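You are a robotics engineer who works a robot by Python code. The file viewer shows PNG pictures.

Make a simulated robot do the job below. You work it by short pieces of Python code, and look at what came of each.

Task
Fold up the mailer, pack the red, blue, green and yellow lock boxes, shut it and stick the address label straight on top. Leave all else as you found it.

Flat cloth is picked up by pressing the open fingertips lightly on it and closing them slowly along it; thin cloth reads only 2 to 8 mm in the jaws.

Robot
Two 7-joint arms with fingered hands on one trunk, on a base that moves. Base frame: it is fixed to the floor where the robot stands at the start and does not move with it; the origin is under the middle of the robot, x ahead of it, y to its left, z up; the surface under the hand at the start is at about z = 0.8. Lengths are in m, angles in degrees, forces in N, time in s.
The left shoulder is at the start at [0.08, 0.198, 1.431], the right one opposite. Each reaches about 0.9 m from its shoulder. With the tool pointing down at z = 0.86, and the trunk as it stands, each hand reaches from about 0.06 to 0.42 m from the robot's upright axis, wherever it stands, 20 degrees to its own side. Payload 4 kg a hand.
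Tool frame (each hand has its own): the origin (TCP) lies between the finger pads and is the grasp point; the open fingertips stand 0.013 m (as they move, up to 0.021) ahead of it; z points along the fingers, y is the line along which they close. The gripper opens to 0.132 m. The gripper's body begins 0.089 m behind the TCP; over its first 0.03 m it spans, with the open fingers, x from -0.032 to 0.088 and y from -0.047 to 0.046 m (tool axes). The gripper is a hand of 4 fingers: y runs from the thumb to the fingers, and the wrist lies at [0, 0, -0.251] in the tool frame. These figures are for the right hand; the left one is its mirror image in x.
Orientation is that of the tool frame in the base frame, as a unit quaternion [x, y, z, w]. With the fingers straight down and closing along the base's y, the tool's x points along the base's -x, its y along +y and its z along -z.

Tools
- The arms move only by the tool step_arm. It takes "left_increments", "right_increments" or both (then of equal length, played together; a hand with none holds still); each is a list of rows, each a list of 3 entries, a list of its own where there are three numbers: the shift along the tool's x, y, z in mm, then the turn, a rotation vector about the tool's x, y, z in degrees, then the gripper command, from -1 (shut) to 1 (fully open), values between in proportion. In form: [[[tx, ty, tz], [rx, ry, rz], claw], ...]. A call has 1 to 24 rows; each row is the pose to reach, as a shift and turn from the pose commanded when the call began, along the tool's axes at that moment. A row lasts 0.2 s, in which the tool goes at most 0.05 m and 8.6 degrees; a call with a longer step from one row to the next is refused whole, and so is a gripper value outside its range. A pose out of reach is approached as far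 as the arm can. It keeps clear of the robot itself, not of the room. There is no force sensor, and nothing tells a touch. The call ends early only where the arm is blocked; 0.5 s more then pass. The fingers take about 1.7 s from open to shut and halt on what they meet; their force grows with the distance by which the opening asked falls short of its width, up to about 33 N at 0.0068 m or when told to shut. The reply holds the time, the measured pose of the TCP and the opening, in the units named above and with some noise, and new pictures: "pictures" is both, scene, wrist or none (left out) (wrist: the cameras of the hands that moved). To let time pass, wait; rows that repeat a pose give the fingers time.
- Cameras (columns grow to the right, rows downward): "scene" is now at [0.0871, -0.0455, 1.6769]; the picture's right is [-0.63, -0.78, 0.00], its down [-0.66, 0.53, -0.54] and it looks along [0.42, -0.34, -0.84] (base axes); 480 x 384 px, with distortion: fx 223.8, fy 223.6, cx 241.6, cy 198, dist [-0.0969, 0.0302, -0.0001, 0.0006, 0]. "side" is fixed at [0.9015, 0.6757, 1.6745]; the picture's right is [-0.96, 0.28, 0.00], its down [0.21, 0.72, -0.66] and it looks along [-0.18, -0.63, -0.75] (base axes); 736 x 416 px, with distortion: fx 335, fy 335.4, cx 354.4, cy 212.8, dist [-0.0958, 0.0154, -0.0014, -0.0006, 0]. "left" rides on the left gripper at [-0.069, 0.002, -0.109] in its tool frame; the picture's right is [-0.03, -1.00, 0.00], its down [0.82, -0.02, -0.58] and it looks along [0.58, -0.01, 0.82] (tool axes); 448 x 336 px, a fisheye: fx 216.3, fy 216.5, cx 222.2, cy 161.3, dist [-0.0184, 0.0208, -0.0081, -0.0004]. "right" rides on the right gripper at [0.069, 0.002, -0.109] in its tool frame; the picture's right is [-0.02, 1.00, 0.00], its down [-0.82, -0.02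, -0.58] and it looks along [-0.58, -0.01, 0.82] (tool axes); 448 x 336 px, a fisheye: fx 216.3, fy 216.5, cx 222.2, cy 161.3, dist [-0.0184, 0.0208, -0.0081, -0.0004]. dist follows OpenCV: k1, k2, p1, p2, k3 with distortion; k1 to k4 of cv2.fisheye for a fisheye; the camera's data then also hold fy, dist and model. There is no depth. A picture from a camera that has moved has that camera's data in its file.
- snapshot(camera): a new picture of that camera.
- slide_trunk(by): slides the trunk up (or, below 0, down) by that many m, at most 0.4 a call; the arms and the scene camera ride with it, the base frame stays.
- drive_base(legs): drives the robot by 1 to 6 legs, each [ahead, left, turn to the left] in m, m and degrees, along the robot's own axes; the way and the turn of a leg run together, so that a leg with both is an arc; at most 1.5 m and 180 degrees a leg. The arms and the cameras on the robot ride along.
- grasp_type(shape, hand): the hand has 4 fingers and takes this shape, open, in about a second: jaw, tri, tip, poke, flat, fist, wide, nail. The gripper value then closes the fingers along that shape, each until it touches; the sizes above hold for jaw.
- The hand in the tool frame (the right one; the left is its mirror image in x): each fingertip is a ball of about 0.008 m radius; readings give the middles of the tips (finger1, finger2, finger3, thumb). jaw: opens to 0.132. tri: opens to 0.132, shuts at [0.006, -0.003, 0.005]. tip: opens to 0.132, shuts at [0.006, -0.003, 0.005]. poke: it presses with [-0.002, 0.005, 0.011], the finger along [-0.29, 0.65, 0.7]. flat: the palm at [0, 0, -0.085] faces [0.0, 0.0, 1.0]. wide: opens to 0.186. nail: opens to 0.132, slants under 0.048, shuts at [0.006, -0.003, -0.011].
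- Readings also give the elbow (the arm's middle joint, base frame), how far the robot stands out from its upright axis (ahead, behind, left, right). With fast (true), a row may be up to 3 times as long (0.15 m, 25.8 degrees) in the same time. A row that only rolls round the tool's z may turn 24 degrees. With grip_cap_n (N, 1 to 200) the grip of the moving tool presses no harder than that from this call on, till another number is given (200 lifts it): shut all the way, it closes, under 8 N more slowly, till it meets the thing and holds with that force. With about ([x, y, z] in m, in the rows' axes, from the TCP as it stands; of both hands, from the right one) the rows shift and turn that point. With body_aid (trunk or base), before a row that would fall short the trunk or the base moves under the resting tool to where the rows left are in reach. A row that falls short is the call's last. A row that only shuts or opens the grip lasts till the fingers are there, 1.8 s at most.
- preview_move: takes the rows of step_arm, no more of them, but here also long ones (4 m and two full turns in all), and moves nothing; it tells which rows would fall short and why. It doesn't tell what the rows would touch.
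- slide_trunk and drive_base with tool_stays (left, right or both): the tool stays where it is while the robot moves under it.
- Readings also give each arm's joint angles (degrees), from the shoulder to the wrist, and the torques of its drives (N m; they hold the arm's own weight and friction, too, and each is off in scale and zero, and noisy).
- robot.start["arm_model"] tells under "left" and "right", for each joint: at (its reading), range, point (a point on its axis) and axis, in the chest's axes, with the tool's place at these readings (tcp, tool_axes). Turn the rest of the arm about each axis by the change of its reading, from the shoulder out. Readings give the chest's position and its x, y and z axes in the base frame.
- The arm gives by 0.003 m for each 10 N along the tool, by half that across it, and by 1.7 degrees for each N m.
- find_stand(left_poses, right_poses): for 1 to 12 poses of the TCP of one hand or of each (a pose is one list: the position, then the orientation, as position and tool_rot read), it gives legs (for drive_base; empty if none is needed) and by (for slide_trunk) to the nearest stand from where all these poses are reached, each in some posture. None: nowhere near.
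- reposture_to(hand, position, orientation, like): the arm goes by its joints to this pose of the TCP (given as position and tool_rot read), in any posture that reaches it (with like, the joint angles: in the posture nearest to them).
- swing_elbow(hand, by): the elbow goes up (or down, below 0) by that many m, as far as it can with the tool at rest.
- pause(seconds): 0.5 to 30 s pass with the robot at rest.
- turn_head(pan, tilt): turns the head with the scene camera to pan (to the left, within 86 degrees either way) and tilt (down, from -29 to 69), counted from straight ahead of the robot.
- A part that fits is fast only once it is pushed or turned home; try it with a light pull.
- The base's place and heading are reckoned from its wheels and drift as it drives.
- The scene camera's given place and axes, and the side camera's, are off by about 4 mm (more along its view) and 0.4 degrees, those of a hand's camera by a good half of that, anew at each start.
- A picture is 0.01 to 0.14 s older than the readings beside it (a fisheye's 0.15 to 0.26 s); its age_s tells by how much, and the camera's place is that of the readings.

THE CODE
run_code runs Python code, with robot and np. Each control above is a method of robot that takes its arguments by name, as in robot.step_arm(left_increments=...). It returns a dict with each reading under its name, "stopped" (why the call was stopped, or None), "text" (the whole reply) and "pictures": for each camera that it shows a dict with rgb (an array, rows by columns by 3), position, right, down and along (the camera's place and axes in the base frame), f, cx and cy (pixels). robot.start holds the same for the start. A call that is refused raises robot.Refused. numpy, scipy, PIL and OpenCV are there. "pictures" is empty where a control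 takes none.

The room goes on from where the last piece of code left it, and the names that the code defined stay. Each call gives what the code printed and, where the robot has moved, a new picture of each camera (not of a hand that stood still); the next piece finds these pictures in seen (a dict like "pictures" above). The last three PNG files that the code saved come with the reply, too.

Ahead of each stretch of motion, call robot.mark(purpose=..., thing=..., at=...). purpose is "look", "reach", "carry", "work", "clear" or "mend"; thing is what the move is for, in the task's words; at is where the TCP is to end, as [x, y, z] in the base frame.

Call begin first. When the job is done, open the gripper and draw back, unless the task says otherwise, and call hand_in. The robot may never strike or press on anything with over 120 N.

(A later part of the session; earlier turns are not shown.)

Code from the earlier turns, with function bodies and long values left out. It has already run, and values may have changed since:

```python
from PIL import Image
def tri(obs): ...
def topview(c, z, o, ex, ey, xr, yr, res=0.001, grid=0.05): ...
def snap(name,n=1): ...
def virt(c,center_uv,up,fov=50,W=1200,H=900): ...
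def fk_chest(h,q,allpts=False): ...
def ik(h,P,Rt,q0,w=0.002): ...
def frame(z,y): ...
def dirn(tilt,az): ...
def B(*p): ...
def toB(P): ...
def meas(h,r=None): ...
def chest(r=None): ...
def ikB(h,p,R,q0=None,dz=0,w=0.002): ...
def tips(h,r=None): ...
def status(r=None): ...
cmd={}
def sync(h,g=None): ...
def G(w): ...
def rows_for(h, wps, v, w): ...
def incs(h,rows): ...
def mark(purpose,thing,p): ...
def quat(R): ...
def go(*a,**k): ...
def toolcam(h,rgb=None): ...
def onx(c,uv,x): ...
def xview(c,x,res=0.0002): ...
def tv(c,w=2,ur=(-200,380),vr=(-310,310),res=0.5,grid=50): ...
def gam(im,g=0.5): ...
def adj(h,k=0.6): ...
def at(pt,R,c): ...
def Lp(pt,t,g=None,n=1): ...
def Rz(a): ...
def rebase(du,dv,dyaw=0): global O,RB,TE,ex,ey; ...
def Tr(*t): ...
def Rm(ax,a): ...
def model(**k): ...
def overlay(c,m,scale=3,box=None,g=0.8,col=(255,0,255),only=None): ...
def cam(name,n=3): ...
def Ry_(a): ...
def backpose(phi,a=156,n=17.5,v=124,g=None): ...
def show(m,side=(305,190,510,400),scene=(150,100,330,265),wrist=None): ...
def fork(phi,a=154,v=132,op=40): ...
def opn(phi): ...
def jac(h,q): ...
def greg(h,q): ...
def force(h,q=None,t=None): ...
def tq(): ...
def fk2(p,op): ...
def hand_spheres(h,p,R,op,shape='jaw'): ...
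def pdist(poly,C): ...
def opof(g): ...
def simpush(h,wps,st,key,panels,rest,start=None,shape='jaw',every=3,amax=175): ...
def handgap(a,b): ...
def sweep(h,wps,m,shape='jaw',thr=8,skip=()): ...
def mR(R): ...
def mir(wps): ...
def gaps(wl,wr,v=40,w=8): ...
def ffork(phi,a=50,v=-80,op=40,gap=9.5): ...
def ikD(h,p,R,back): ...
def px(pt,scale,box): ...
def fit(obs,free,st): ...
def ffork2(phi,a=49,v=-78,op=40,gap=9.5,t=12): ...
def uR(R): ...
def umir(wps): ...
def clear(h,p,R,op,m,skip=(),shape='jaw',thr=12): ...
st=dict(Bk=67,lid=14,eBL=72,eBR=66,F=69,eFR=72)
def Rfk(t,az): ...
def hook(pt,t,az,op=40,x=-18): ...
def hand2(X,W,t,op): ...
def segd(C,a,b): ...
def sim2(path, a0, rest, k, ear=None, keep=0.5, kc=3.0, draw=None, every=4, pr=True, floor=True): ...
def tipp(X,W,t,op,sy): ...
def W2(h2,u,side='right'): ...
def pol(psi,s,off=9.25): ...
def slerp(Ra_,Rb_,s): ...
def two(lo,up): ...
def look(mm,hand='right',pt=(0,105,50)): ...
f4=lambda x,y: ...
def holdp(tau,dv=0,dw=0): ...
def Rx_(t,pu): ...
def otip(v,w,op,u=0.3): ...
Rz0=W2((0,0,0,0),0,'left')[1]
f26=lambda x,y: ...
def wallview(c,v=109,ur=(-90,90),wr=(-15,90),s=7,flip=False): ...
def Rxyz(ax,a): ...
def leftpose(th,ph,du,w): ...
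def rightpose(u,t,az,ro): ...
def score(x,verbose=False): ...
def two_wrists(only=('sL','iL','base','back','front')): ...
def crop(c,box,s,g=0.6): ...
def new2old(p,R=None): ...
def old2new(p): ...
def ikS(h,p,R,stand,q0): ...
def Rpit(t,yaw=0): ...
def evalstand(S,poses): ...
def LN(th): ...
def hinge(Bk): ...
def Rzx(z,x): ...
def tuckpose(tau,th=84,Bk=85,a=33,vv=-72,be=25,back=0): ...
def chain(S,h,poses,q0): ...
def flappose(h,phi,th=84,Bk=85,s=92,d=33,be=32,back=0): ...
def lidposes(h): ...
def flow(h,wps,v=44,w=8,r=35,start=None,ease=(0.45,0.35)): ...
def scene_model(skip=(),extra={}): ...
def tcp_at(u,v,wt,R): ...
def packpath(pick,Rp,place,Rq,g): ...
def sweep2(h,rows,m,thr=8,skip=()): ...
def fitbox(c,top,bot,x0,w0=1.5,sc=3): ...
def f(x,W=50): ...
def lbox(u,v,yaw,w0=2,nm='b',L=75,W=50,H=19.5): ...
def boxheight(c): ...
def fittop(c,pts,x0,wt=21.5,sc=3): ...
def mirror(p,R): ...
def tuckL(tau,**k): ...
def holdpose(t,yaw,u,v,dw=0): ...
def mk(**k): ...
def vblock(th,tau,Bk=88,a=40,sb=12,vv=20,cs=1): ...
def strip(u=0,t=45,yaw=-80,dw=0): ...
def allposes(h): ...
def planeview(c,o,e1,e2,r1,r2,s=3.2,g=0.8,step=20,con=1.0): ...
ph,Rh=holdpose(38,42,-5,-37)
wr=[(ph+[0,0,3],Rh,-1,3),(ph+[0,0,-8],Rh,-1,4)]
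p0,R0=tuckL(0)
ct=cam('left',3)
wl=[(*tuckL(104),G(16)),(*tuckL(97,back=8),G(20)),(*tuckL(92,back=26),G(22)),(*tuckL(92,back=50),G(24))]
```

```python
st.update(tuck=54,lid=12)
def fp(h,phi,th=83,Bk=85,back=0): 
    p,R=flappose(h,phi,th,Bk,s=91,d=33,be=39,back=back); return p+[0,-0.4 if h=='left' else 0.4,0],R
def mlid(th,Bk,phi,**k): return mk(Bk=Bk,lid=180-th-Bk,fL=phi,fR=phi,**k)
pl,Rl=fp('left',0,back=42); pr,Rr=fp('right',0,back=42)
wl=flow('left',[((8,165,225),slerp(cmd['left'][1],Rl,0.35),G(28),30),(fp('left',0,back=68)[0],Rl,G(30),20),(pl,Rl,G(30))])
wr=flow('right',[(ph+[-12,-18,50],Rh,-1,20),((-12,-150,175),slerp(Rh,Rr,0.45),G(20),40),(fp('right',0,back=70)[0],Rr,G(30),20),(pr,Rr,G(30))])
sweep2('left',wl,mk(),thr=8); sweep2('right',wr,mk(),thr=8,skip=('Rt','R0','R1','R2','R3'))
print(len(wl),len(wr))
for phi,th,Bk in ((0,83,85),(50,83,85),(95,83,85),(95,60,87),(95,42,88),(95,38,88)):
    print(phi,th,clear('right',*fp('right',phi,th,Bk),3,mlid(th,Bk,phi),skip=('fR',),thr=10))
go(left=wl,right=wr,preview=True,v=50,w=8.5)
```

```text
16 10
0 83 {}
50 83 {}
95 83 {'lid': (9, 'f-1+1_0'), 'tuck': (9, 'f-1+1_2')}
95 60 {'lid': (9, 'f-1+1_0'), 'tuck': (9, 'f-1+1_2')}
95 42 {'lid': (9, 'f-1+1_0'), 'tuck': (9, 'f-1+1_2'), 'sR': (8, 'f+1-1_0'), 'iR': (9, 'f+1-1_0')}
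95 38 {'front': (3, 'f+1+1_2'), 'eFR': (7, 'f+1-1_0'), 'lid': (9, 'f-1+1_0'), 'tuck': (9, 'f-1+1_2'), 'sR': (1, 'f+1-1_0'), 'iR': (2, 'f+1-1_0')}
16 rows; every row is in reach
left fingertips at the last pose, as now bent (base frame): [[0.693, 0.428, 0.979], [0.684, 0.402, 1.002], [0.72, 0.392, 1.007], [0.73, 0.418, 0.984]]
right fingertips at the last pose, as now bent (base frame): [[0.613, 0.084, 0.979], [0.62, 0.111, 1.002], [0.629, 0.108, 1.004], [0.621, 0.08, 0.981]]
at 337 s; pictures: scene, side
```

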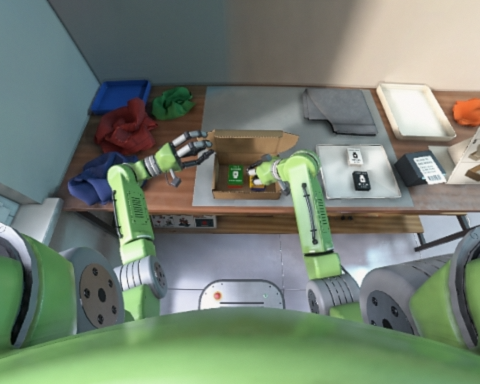

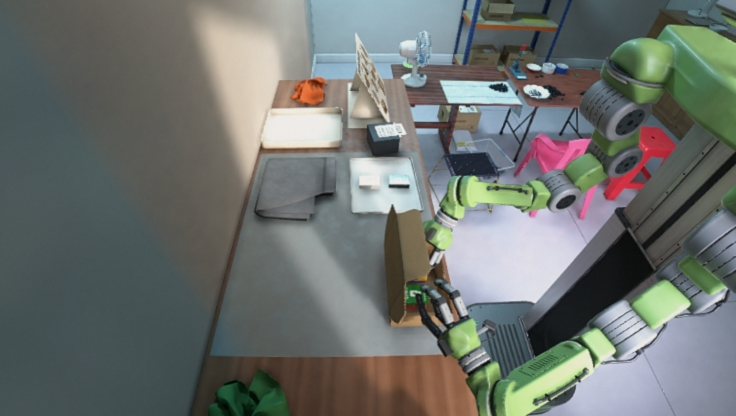

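```python
def fp(h,phi,th=83,Bk=85,back=0): 
    p,R=flappose(h,phi,th,Bk,s=93,d=32,be=39,back=back); return p+[0,-0.4 if h=='left' else 0.4,0],R
pl,Rl=fp('left',0,back=42); pr,Rr=fp('right',0,back=42)
wl=flow('left',[((8,165,225),slerp(cmd['left'][1],Rl,0.35),G(28),30),(fp('left',0,back=68)[0],Rl,G(30),20),(pl,Rl,G(30))])
wr=flow('right',[(ph+[-12,-18,50],Rh,-1,20),((-12,-150,175),slerp(Rh,Rr,0.45),G(20),40),(fp('right',0,back=70)[0],Rr,G(30),20),(pr,Rr,G(30))],v=27,w=6)
print(len(wl),len(wr))
mark('reach','mailer lid side flaps',fp('right',0)[0])
go(left=wl,right=wr,v=50,w=8.5)
Image.fromarray(overlay(cam('left',4),mk(),2.5)).save('a.png')
Image.fromarray(overlay(cam('right',4),mk(),2.5)).save('b.png')
```

```text
16 14
left cmd [ 64.7 165.2 198.3] err [-1.  -0.7  0.6] [0.1 0.1 0. ] w 0.0298 q [12.8, 13.6, 48.1, 58.0, 109.6, -153.9, -109.0]
right cmd [  64.7 -165.2  198.3] err [-1.2 -1.5 -1.5] [ 0.3 -0.   0.1] w 0.0284 q [16.9, 8.8, 68.1, 34.0, 100.0, -144.3, -126.2]
at 341 s; pictures: scene, right, left, side, a.png, b.png
```

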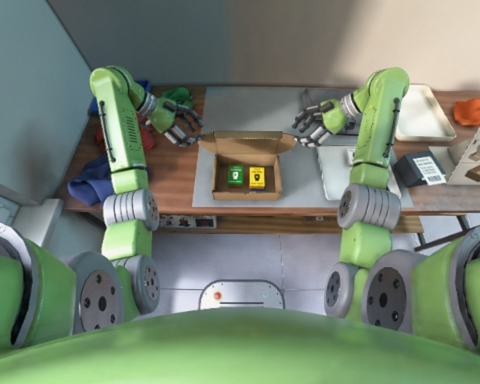

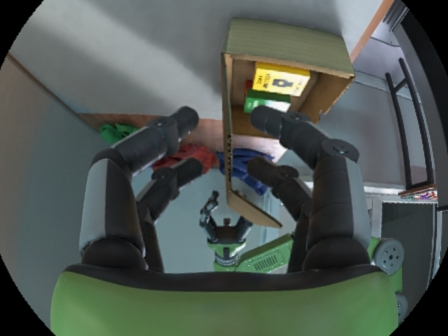

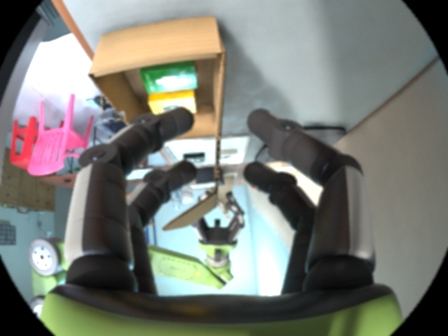

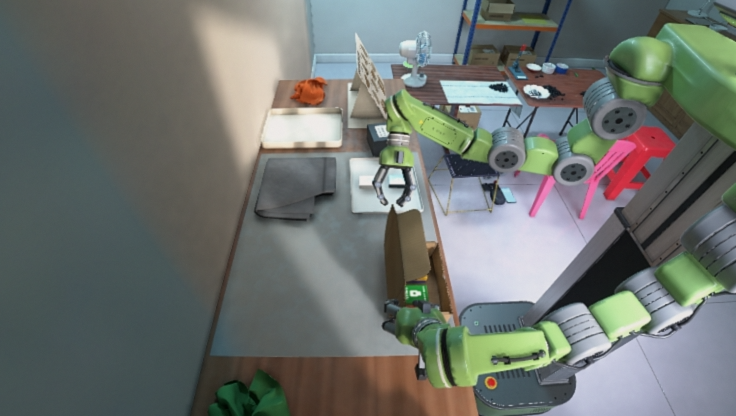

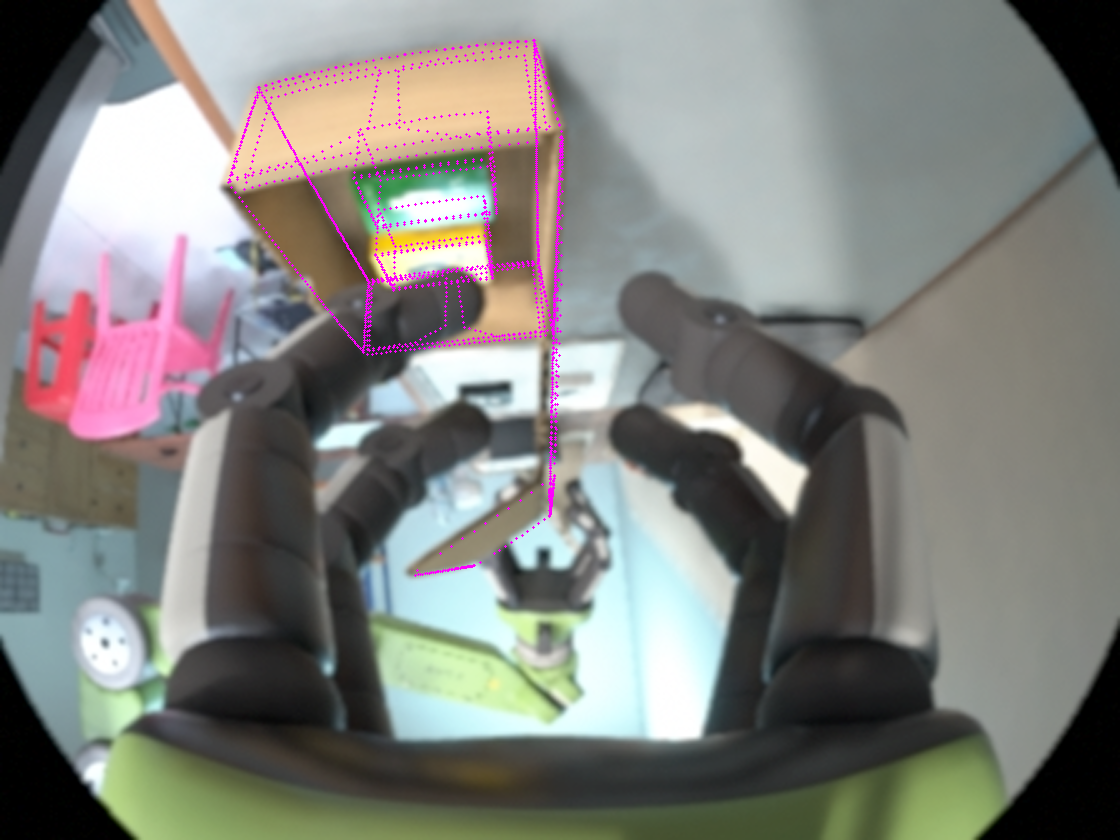

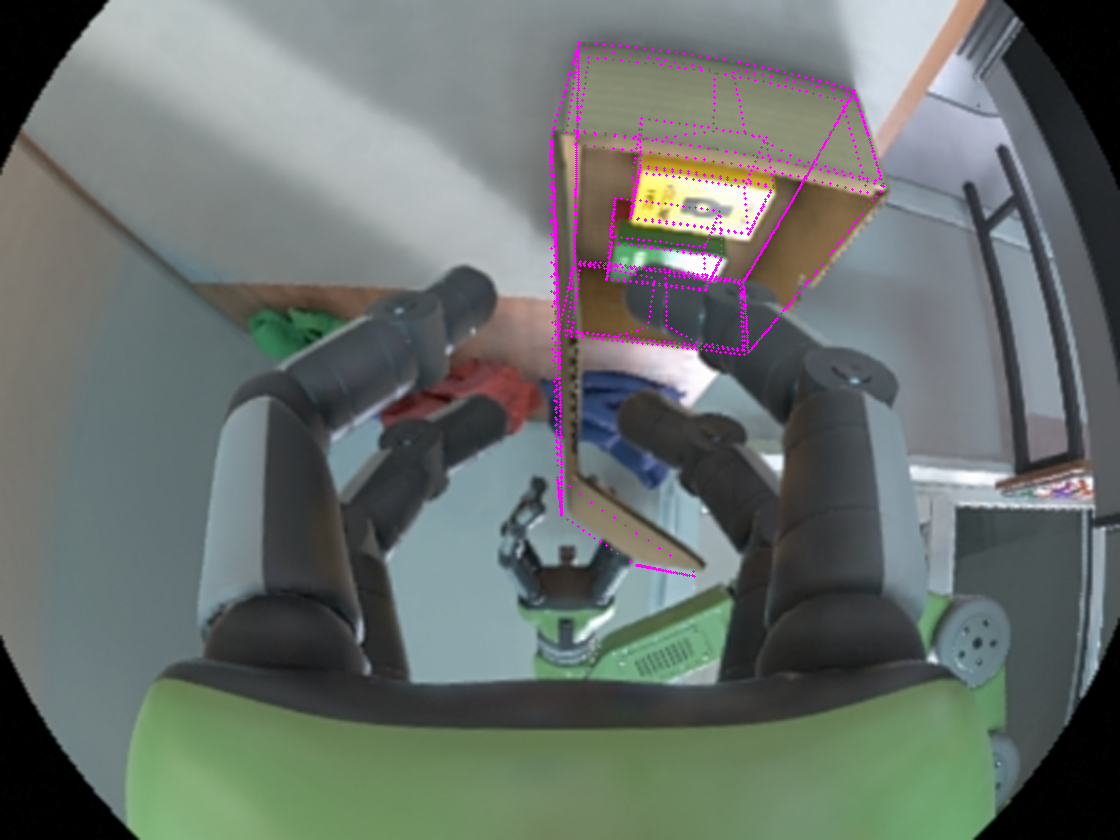

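```python
TH0,BK0=82.2,85.8
def both(phi,th=TH0,Bk=BK0,back=0,g=-1): return {h:(*fp(h,phi,th,Bk,back),g) for h in ('left','right')}
def run2(seq,**k): return go(left=[s['left'] for s in seq],right=[s['right'] for s in seq],v=50,w=8.5,**k)
run2([both(0,back=20,g=G(24)),both(0,back=5,g=G(18)),both(0,g=G(14)),both(0)],grip_cap_n=30)
print(tips('left').round(1)); print(tips('right').round(1))
mark('work','mailer lid side flaps (fold them in)',fp('right',94,TH0,BK0)[0])
run2([both(f) for f in (3,9,17,25,33,41,49,57,65,73,81,88,92,94)])
print(force('left'),force('right'))
Image.fromarray(overlay(cam('left',4),mlid(TH0,BK0,94),2.5)).save('a.png')
Image.fromarray(overlay(cam('right',4),mlid(TH0,BK0,94),2.5)).save('b.png')
```

```text
left cmd [ 66.4 138.7 165.8] err [-0.5 -0.4  0.1] [-0.   0.   0.1] w 0.0132 q [9.9, 13.1, 40.3, 64.5, 100.7, -144.6, -116.5]
right cmd [  66.4 -138.7  165.8] err [-0.6 -0.3 -2.2] [0.3 0.  0.2] w 0.0024 q [13.8, 6.1, 62.9, 40.3, 93.9, -136.9, -131.3]
[[ 63.3 152.1 153.3]
 [ 59.6 123.7 174.9]
 [ 71.3 123.7 177.4]
 [ 75.4 151.5 155.2]]
[[  62.3 -150.7  148.4]
 [  59.3 -122.   171.4]
 [  71.9 -123.8  173.7]
 [  75.1 -150.   150.3]]
left cmd [ 31.6 101.1 161. ] err [-0.9 -0.2  0.8] [ 0.  -0.2  0.2] w 0.0134 q [-23.5, -19.4, 41.5, 103.5, 10.8, -99.0, -37.0]
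right cmd [  31.6 -101.1  161. ] err [-0.9 -0.2 -1.9] [ 0.1 -0.1 -0.1] w 0.0022 q [-17.9, -39.6, 69.8, 86.1, 8.6, -85.7, -44.2]
(array([ 0.7,  3.7, -1.6]), array([-0.01, -0.1 , -0.09])) (array([-0.6, -4. , -0.2]), array([0.09, 0.08, 0.13]))
at 347 s; pictures: scene, right, left, side, a.png, b.png
```

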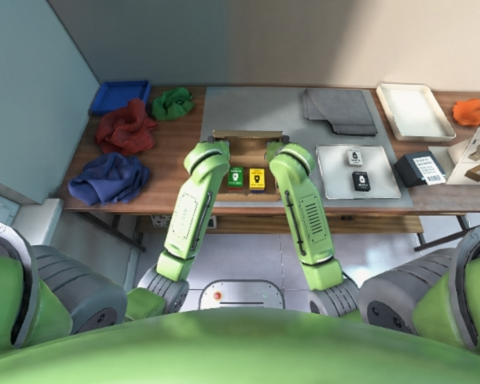

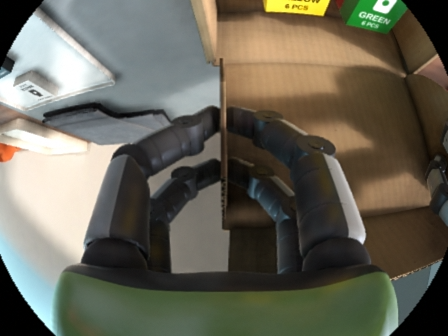

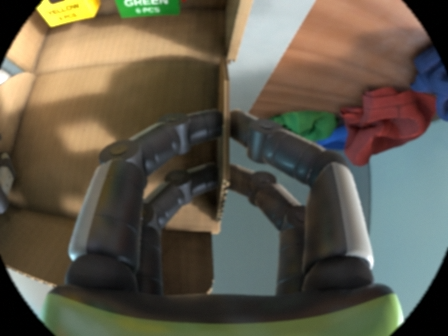

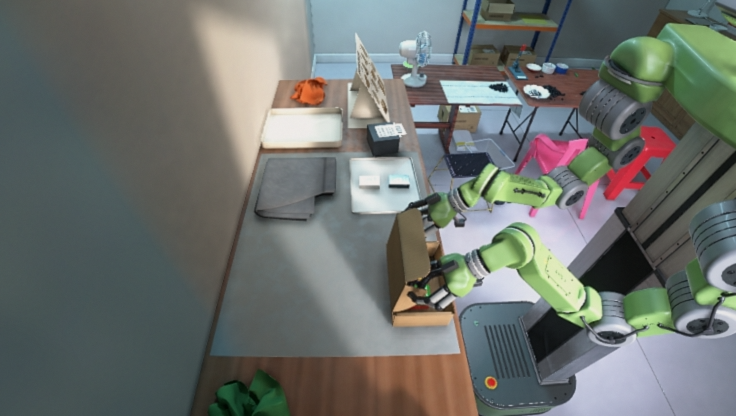

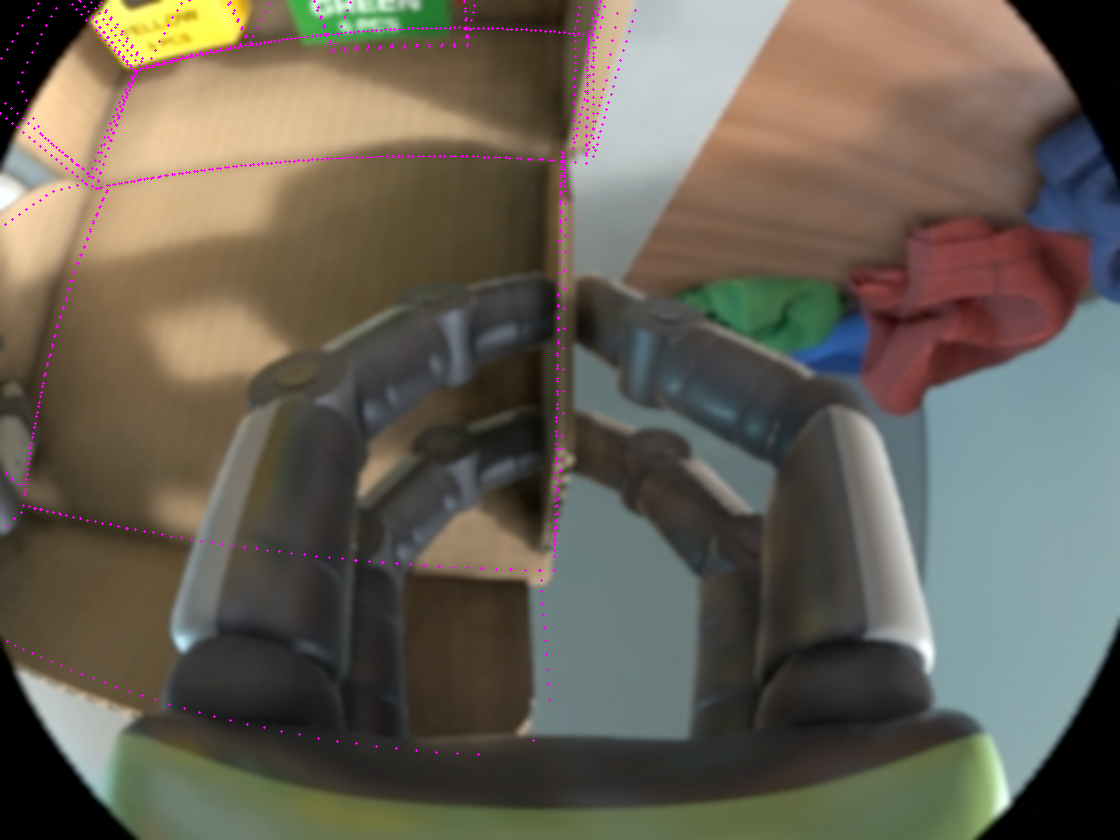

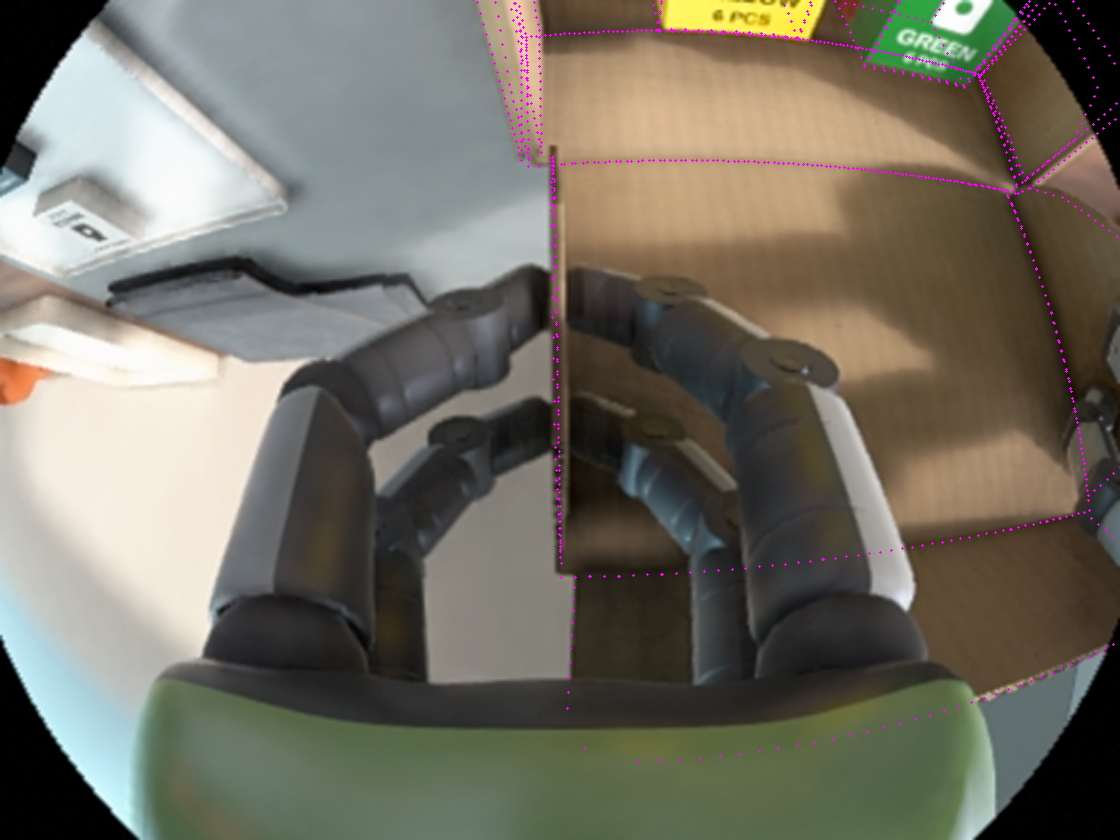

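```python
def bk(th): return BK0+(88.5-BK0)*min(1,(TH0-th)/25)
def low(th,fl=98,fr=95): return {'left':(*fp('left',fl,th,bk(th)),-1),'right':(*fp('right',fr,th,bk(th)),-1)}
mark('work','mailer lid (lower it, flaps inside)',low(40)['right'][0])
go(left=[low(t)['left'] for t in (57,40)],right=[low(t)['right'] for t in (57,40)],preview=True)
run2([low(80,96,94.5)]+[low(t) for t in (75,69,63,59,57)])
print(force('left'),force('right'))
def both_views(m,side=True):
    Image.fromarray(overlay(cam('left',4),m,2.5)).save('a.png')
    Image.fromarray(overlay(cam('right',4),m,2.5)).save('b.png')
    if side: Image.fromarray(overlay(cam('side',4),m,6,(370,180,520,345))).save('c.png')
both_views(mlid(57,bk(57),94))
```

```text
7 rows; every row is in reach
left fingertips at the last pose, as now bent (base frame): [[0.606, 0.364, 0.889], [0.608, 0.367, 0.924], [0.61, 0.379, 0.923], [0.61, 0.376, 0.887]]
right fingertips at the last pose, as now bent (base frame): [[0.56, 0.184, 0.886], [0.56, 0.18, 0.922], [0.555, 0.169, 0.921], [0.556, 0.172, 0.885]]
left cmd [ -5.7  98.7 132.3] err [-0.5 -0.4  1.7] [-0.  -0.   0.2] w 0.0133 q [-35.4, -30.0, 23.3, 111.3, -35.8, -60.5, -15.7]
right cmd [  -5.8 -100.5  132.2] err [-2.5  0.6  0.3] [ 0.1 -0.2 -0. ] w 0.0023 q [-26.6, -47.4, 45.4, 99.9, -36.8, -45.8, -23.7]
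(array([-0.7,  5. , -0.4]), array([-0.13, -0.1 , -0.24])) (array([-0.6, -4.5,  2.5]), array([ 0.02, -0.08,  0.03]))
at 349 s; pictures: scene, right, left, side, a.png, b.png, c.png
```

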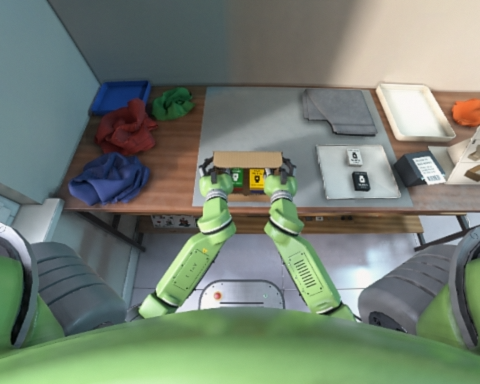

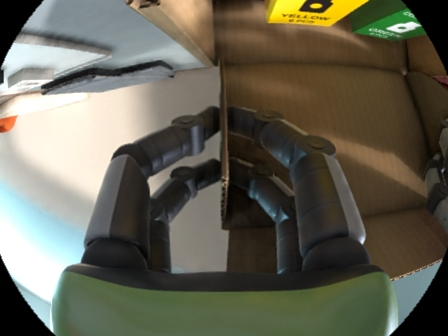

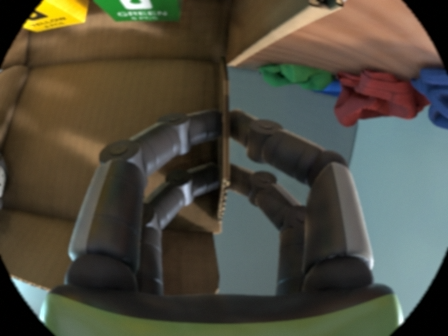

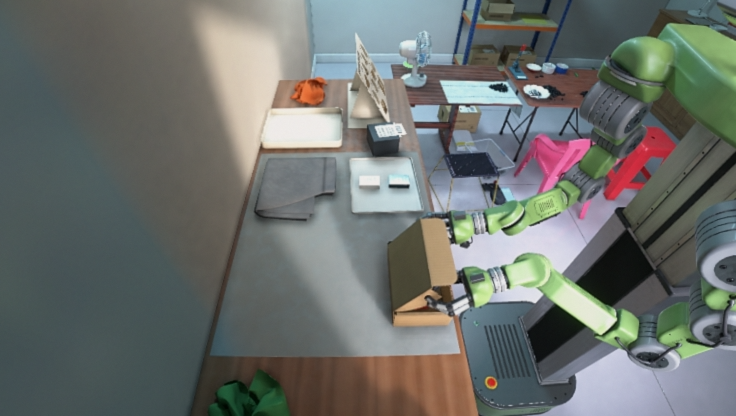

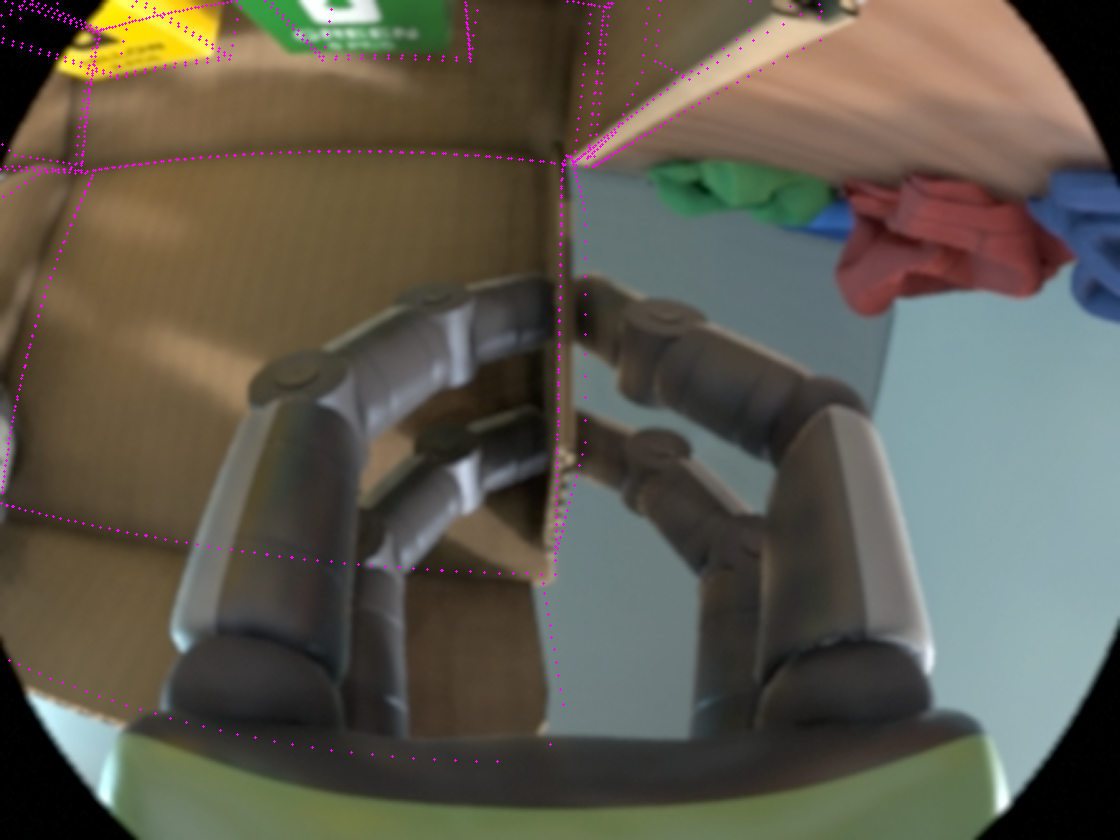

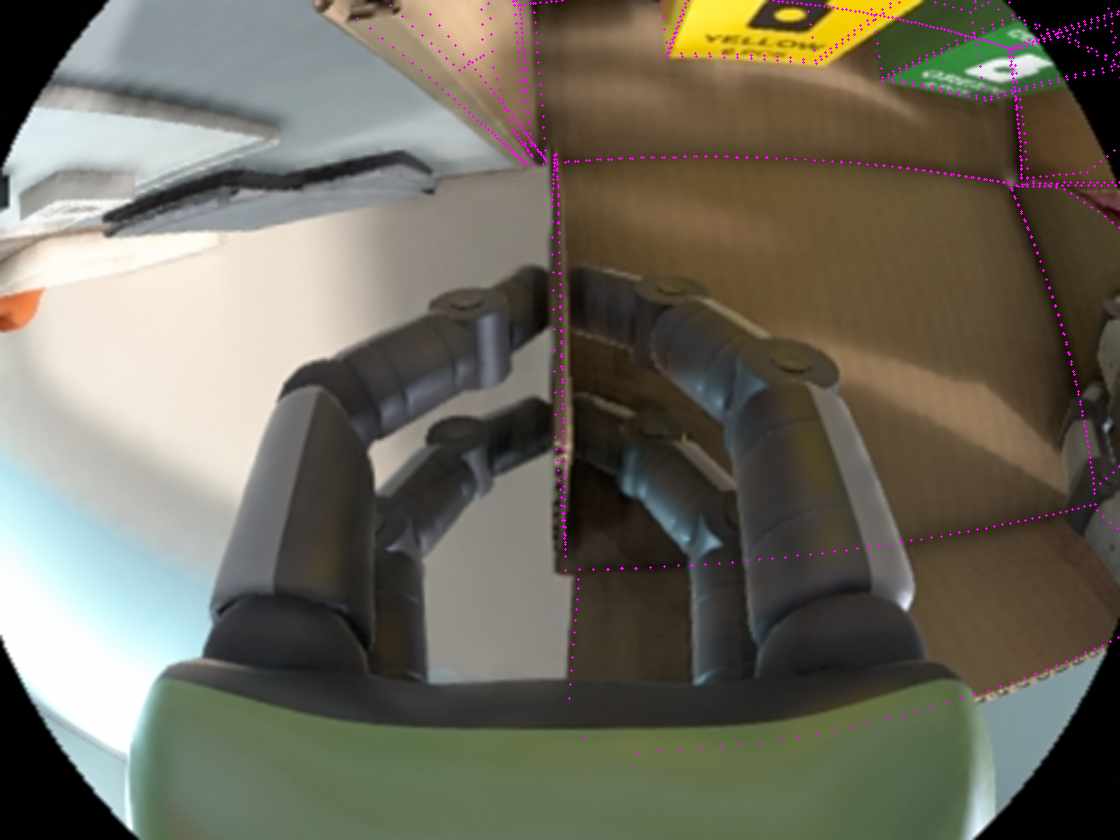

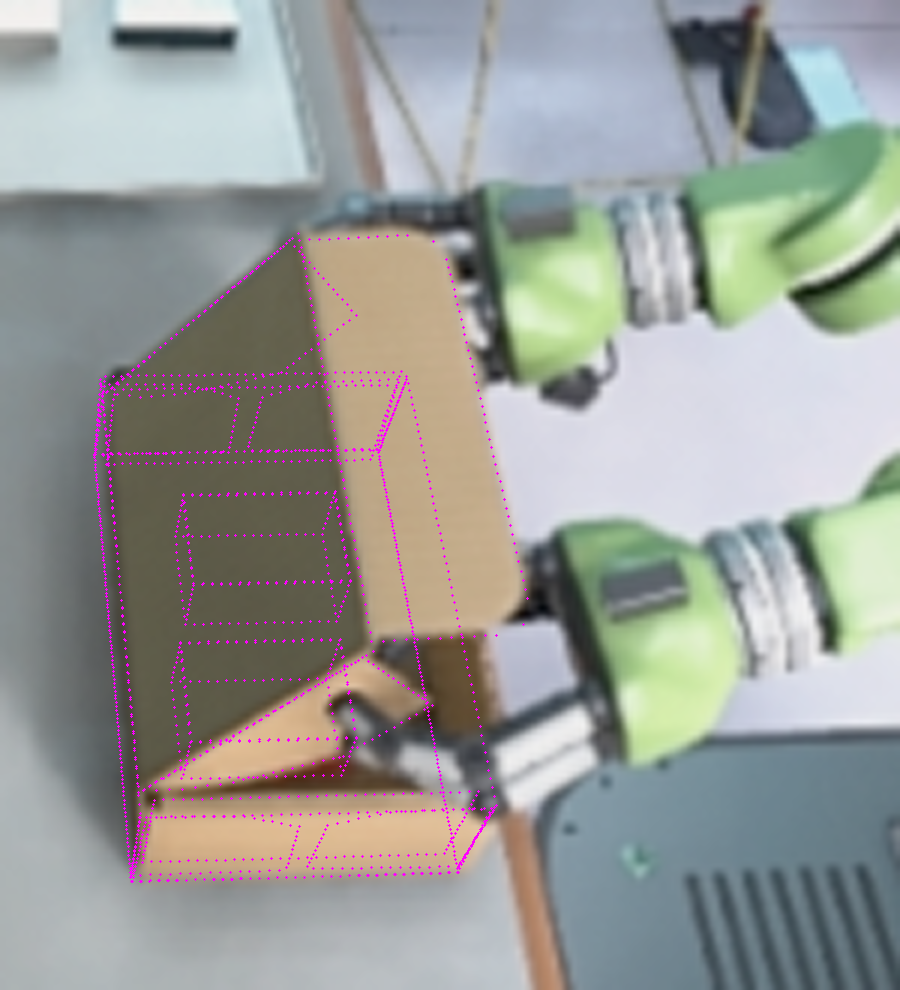

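```python
def mlid(th,Bk,phi,**k): return model(**{**st,'Bk':Bk,'lid':180-th-Bk,'fL':phi,'fR':phi,**k})
for th in (50,45,42,40,38):
    for h in ('left','right'): print(th,h,clear(h,*low(th)[h][:2],3,mlid(th,85,94,u=-4),skip=('fR','fL','lid','tuck'),thr=22))
run2([low(t) for t in (54,49,45,42,40)])
print(force('left'),force('right'))
both_views(mlid(40,85,94,u=-4))
```

```text
50 left {}
50 right {}
45 left {'front': (21, 'f-1-1_2'), 'eFL': (21, 'f-1-1_1'), 'sL': (15, 'f-1-1_0'), 'iL': (15, 'f-1-1_0')}
45 right {'sR': (15, 'f+1-1_0'), 'iR': (16, 'f+1-1_0')}
42 left {'front': (14, 'f-1-1_2'), 'eFL': (15, 'f-1-1_0'), 'sL': (9, 'f-1-1_0'), 'iL': (10, 'f-1-1_0')}
42 right {'front': (15, 'f+1+1_2'), 'eFR': (17, 'f+1-1_0'), 'sR': (10, 'f+1-1_0'), 'iR': (11, 'f+1-1_0')}
40 left {'front': (9, 'f-1-1_2'), 'eFL': (11, 'f-1-1_2'), 'sL': (6, 'f-1-1_0'), 'iL': (7, 'f-1-1_0')}
40 right {'front': (10, 'f+1+1_2'), 'eFR': (13, 'f+1-1_0'), 'sR': (7, 'f+1-1_0'), 'iR': (8, 'f+1-1_0')}
38 left {'front': (6, 'f-1-1_2'), 'eFL': (7, 'f-1-1_2'), 'sL': (2, 'f-1-1_0'), 'iL': (4, 'f-1-1_0'), 'table': (18, 'cam')}
38 right {'front': (5, 'f+1+1_2'), 'eFR': (10, 'f+1-1_0'), 'sR': (3, 'f+1-1_0'), 'iR': (4, 'f+1-1_0'), 'table': (17, 'cam')}
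left cmd [-20.3  98.7 105.6] err [-0.2 -0.4  0.7] [-0.1 -0.1  0.2] w 0.0133 q [-39.9, -25.8, 8.7, 104.1, -77.4, -52.4, 23.0]
right cmd [ -20.4 -100.5  105.4] err [-1.6 -1.8  0.8] [ 0.3 -0.2 -0.1] w 0.0023 q [-30.3, -35.7, 19.6, 100.0, -87.2, -39.4, 23.8]
(array([0.6, 4.6, 0.2]), array([-0.03, -0.02, -0.16])) (array([-3.9, -3.7,  1.2]), array([-0.05, -0.21,  0.08]))
at 350 s; pictures: scene, right, left, side, a.png, b.png, c.png
```

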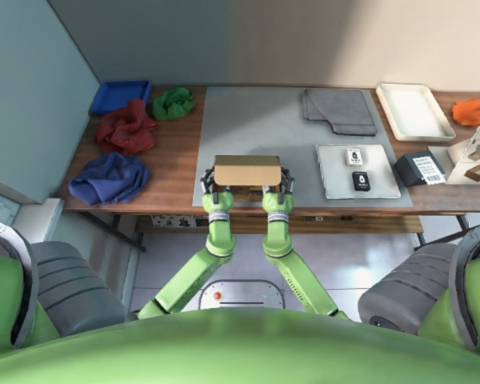

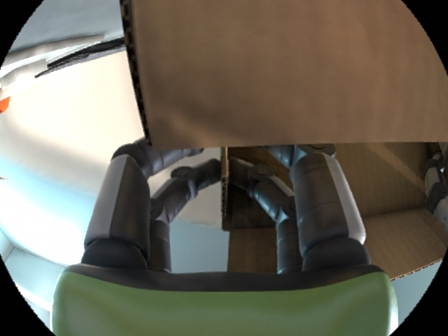

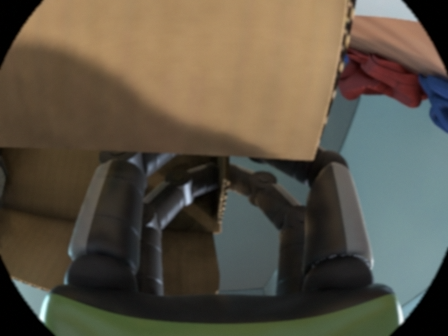

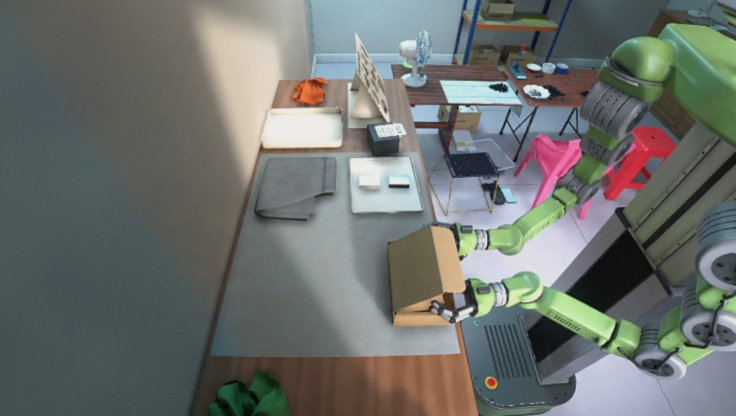

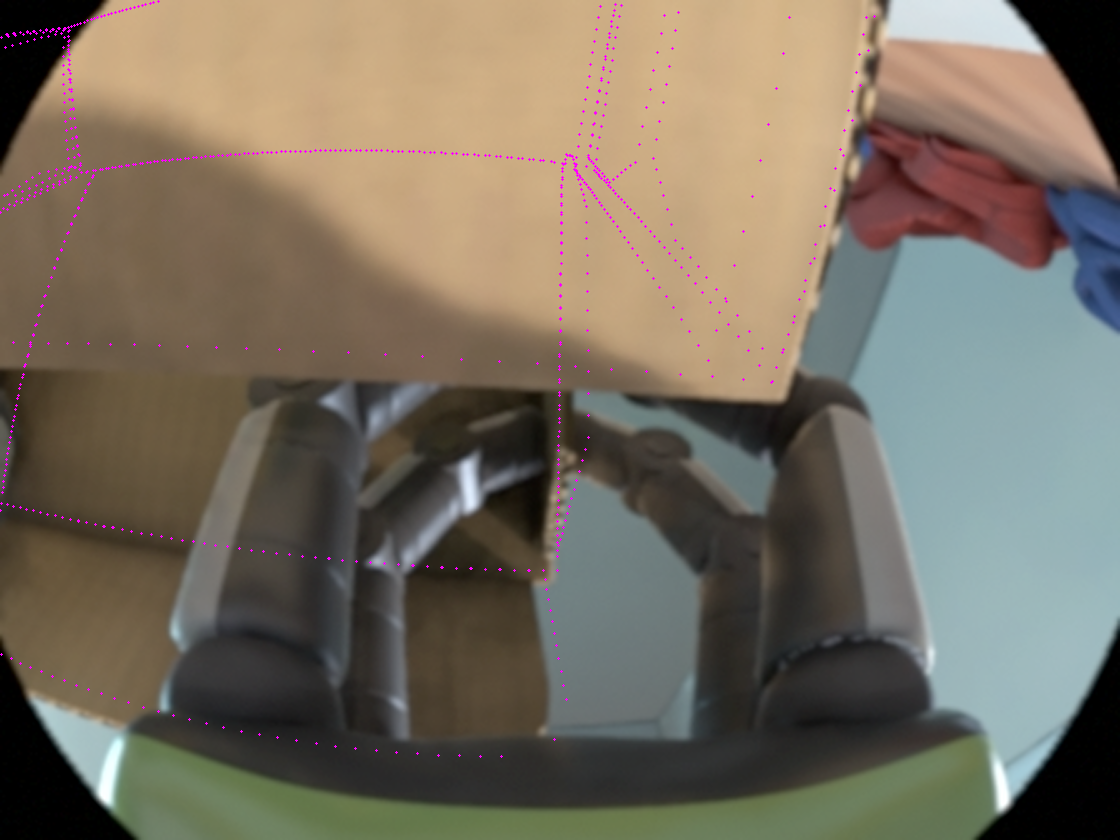

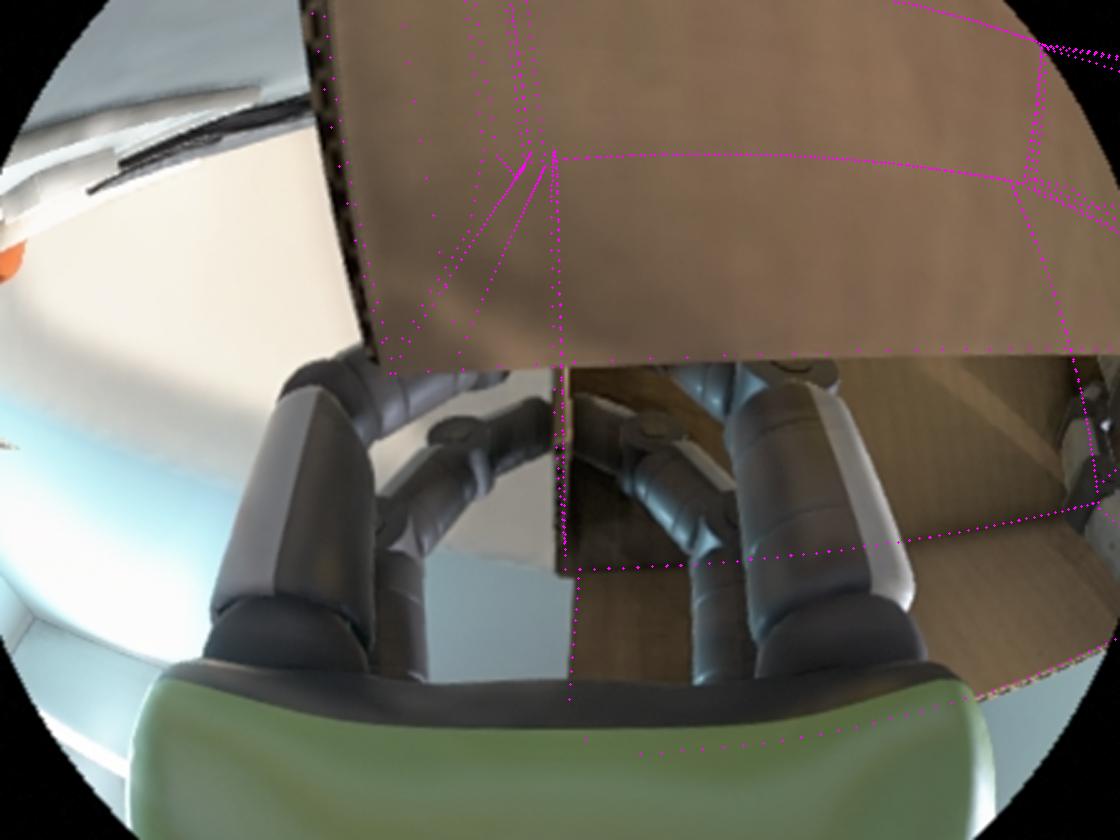

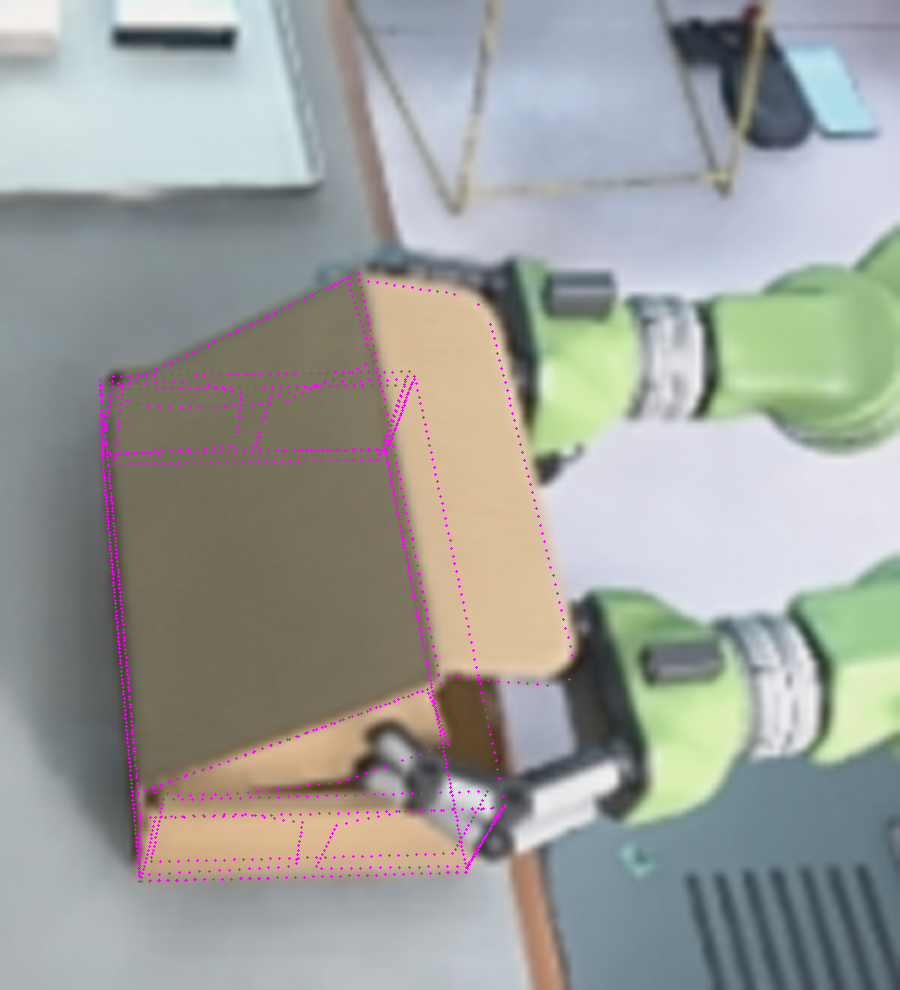

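```python
relax={'left':fp('left',91,40,88.5),'right':fp('right',88,40,88.5)}
rebase(-4,0,0); relax={h:(p+[4,0,0],R) for h,(p,R) in relax.items()}
st.update(Bk=85,lid=55,fL=88,fR=88,tuck=54)
def vb(th,tau,lift=0,a=38,vv=-5):
    p,R,op=vblock(th,tau,Bk=85,a=a,sb=14,vv=vv,cs=-1); return p-lift*R[:,2],R,op
def ml(th,tau): return model(**{**st,'lid':95-th,'tuck':tau})
pv,Rv,opv=vb(40,54); print(pv,opv,[round(vb(*x)[2],1) for x in ((38,75),(33,92),(27,101),(20,101))])
p0,R0=relax['right']
wr=[(p0,R0,G(20))]*2
wr+=flow('right',[(p0+[-52,-3,3],R0,G(20),12),((-72,-172,122),slerp(R0,Rv,0.08),G(20),30),((-62,-150,225),slerp(R0,Rv,0.6),G(28),40),(pv+[-3,-15,38],Rv,G(38),20),(pv+[0,0,3],Rv,G(38))],start=wr[-1])
sweep2('right',wr,model(**st),thr=7,skip=('fR',))
print(len(wr),[handgap((*relax['left'],3),(p,R,opof(g)))[0] for p,R,g in wr])
# backstop
Rb=Rxyz('x',-8)@Rxyz('y',-9)@Rz0; print(Rb[:,2].round(2))
def backstop(du=0,dw=0): return np.array([80.5+1.25+9+du+2,12,58+dw])-Rb@np.array([-18,0,5.]),Rb
pb,_=backstop()
print(clear('left',pb,Rb,50,model(**st),thr=15))
p0,R0=relax['left']
wl=[(p0,R0,G(20))]*2
wl+=flow('left',[(p0+[-52,3,3],R0,G(20),12),((-66,176,122),slerp(R0,Rb,0.1),G(24),30),((70,165,150),slerp(R0,Rb,0.75),G(40),50),(pb+[14,8,45],Rb,G(50),20),(pb+[7,0,0],Rb,G(50))],start=wl[-1])
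sweep2('left',wl,model(**st),thr=7,skip=('fL',))
print(len(wl),[handgap((p,R,opof(g)),(pv,Rv,38))[0] for p,R,g in wl])
for x in ((40,54),(38,75),(33,92),(27,101),(22,101),(19.5,101)):
    p,R,op=vb(*x); print(x,handgap((pb,Rb,50),(p,R,op))[0],clear('right',p,R,op,ml(*x),skip=('lid','tuck'),thr=12))
go(right=wr+[(*vb(*x)[:2],G(36)) for x in ((33,92),(20,101))],preview=True,v=50,w=8.5); go(left=wl,preview=True,v=50,w=8.5)
```

```text
[-41.7278  -5.     166.6589] 39.58257104797116 [np.float64(38.2), np.float64(36.0), np.float64(34.5), np.float64(34.5)]
right [ -17. -105.  105.] {'front': (6, 'f+1+1_2')}
right [ -17. -105.  105.] {'front': (6, 'f+1+1_2')}
right [-42.  -8. 176.] {'lid': (6, 'f+1-1_0')}
right [-42.  -5. 170.] {'lid': (2, 'f+1-1_0'), 'tuck': (2, 'f+1+1_0')}
21 [101, 101, 103, 121, 163, 176, 178, 181, 182, 184, 186, 189, 188, 175, 155, 136, 119, 102, 86, 60, 47]
[ 0.16 -0.14 -0.98]
{'back': (-1, 'f-1-1_1'), 'lid': (-1, 'f-1-1_1')}
left [-68. 121. 111.] {'tuck': (6, 'f+1+1_1')}
left [-66. 142. 116.] {'tuck': (3, 'f+1+1_1')}
left [ 25. 169. 141.] {'lid': (6, 'f-1+1_2')}
left [117.  13.  66.] {'back': (6, 'f-1-1_1'), 'lid': (6, 'f-1-1_1')}
17 [40, 40, 41, 62, 93, 98, 96, 94, 91, 88, 85, 68, 42, 28, 5, 5, 7]
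(40, 54) 1 {}
(38, 75) 8 {}
(33, 92) 19 {}
(27, 101) 30 {}
(22, 101) 39 {'front': (11, 'f+1+1_0')}
(19.5, 101) 43 {'front': (4, 'f+1+1_0')}
29 rows; right hand would fall short: row 5, 6, 7, 8, 9, 10, 11, 12, 13, 14, 15, 16, 17, 18, 19, 20, 21, 22, 23, 24 (row 5: the arm would meet the robot's body; short by 0.016 m and 8.0 degrees; another posture of the arm reaches the last pose; with body_aid the robot looks for a place from which the rows are in reach)
right fingertips at the last pose, as now bent (base frame): [[0.534, 0.265, 0.898], [0.544, 0.3, 0.899], [0.55, 0.298, 0.909], [0.541, 0.263, 0.908]]
17 rows; every row is in reach
left fingertips at the last pose, as now bent (base frame): [[0.695, 0.253, 0.863], [0.729, 0.243, 0.869], [0.732, 0.254, 0.867], [0.698, 0.264, 0.862]]
at 350 s; pictures: scene, side
```

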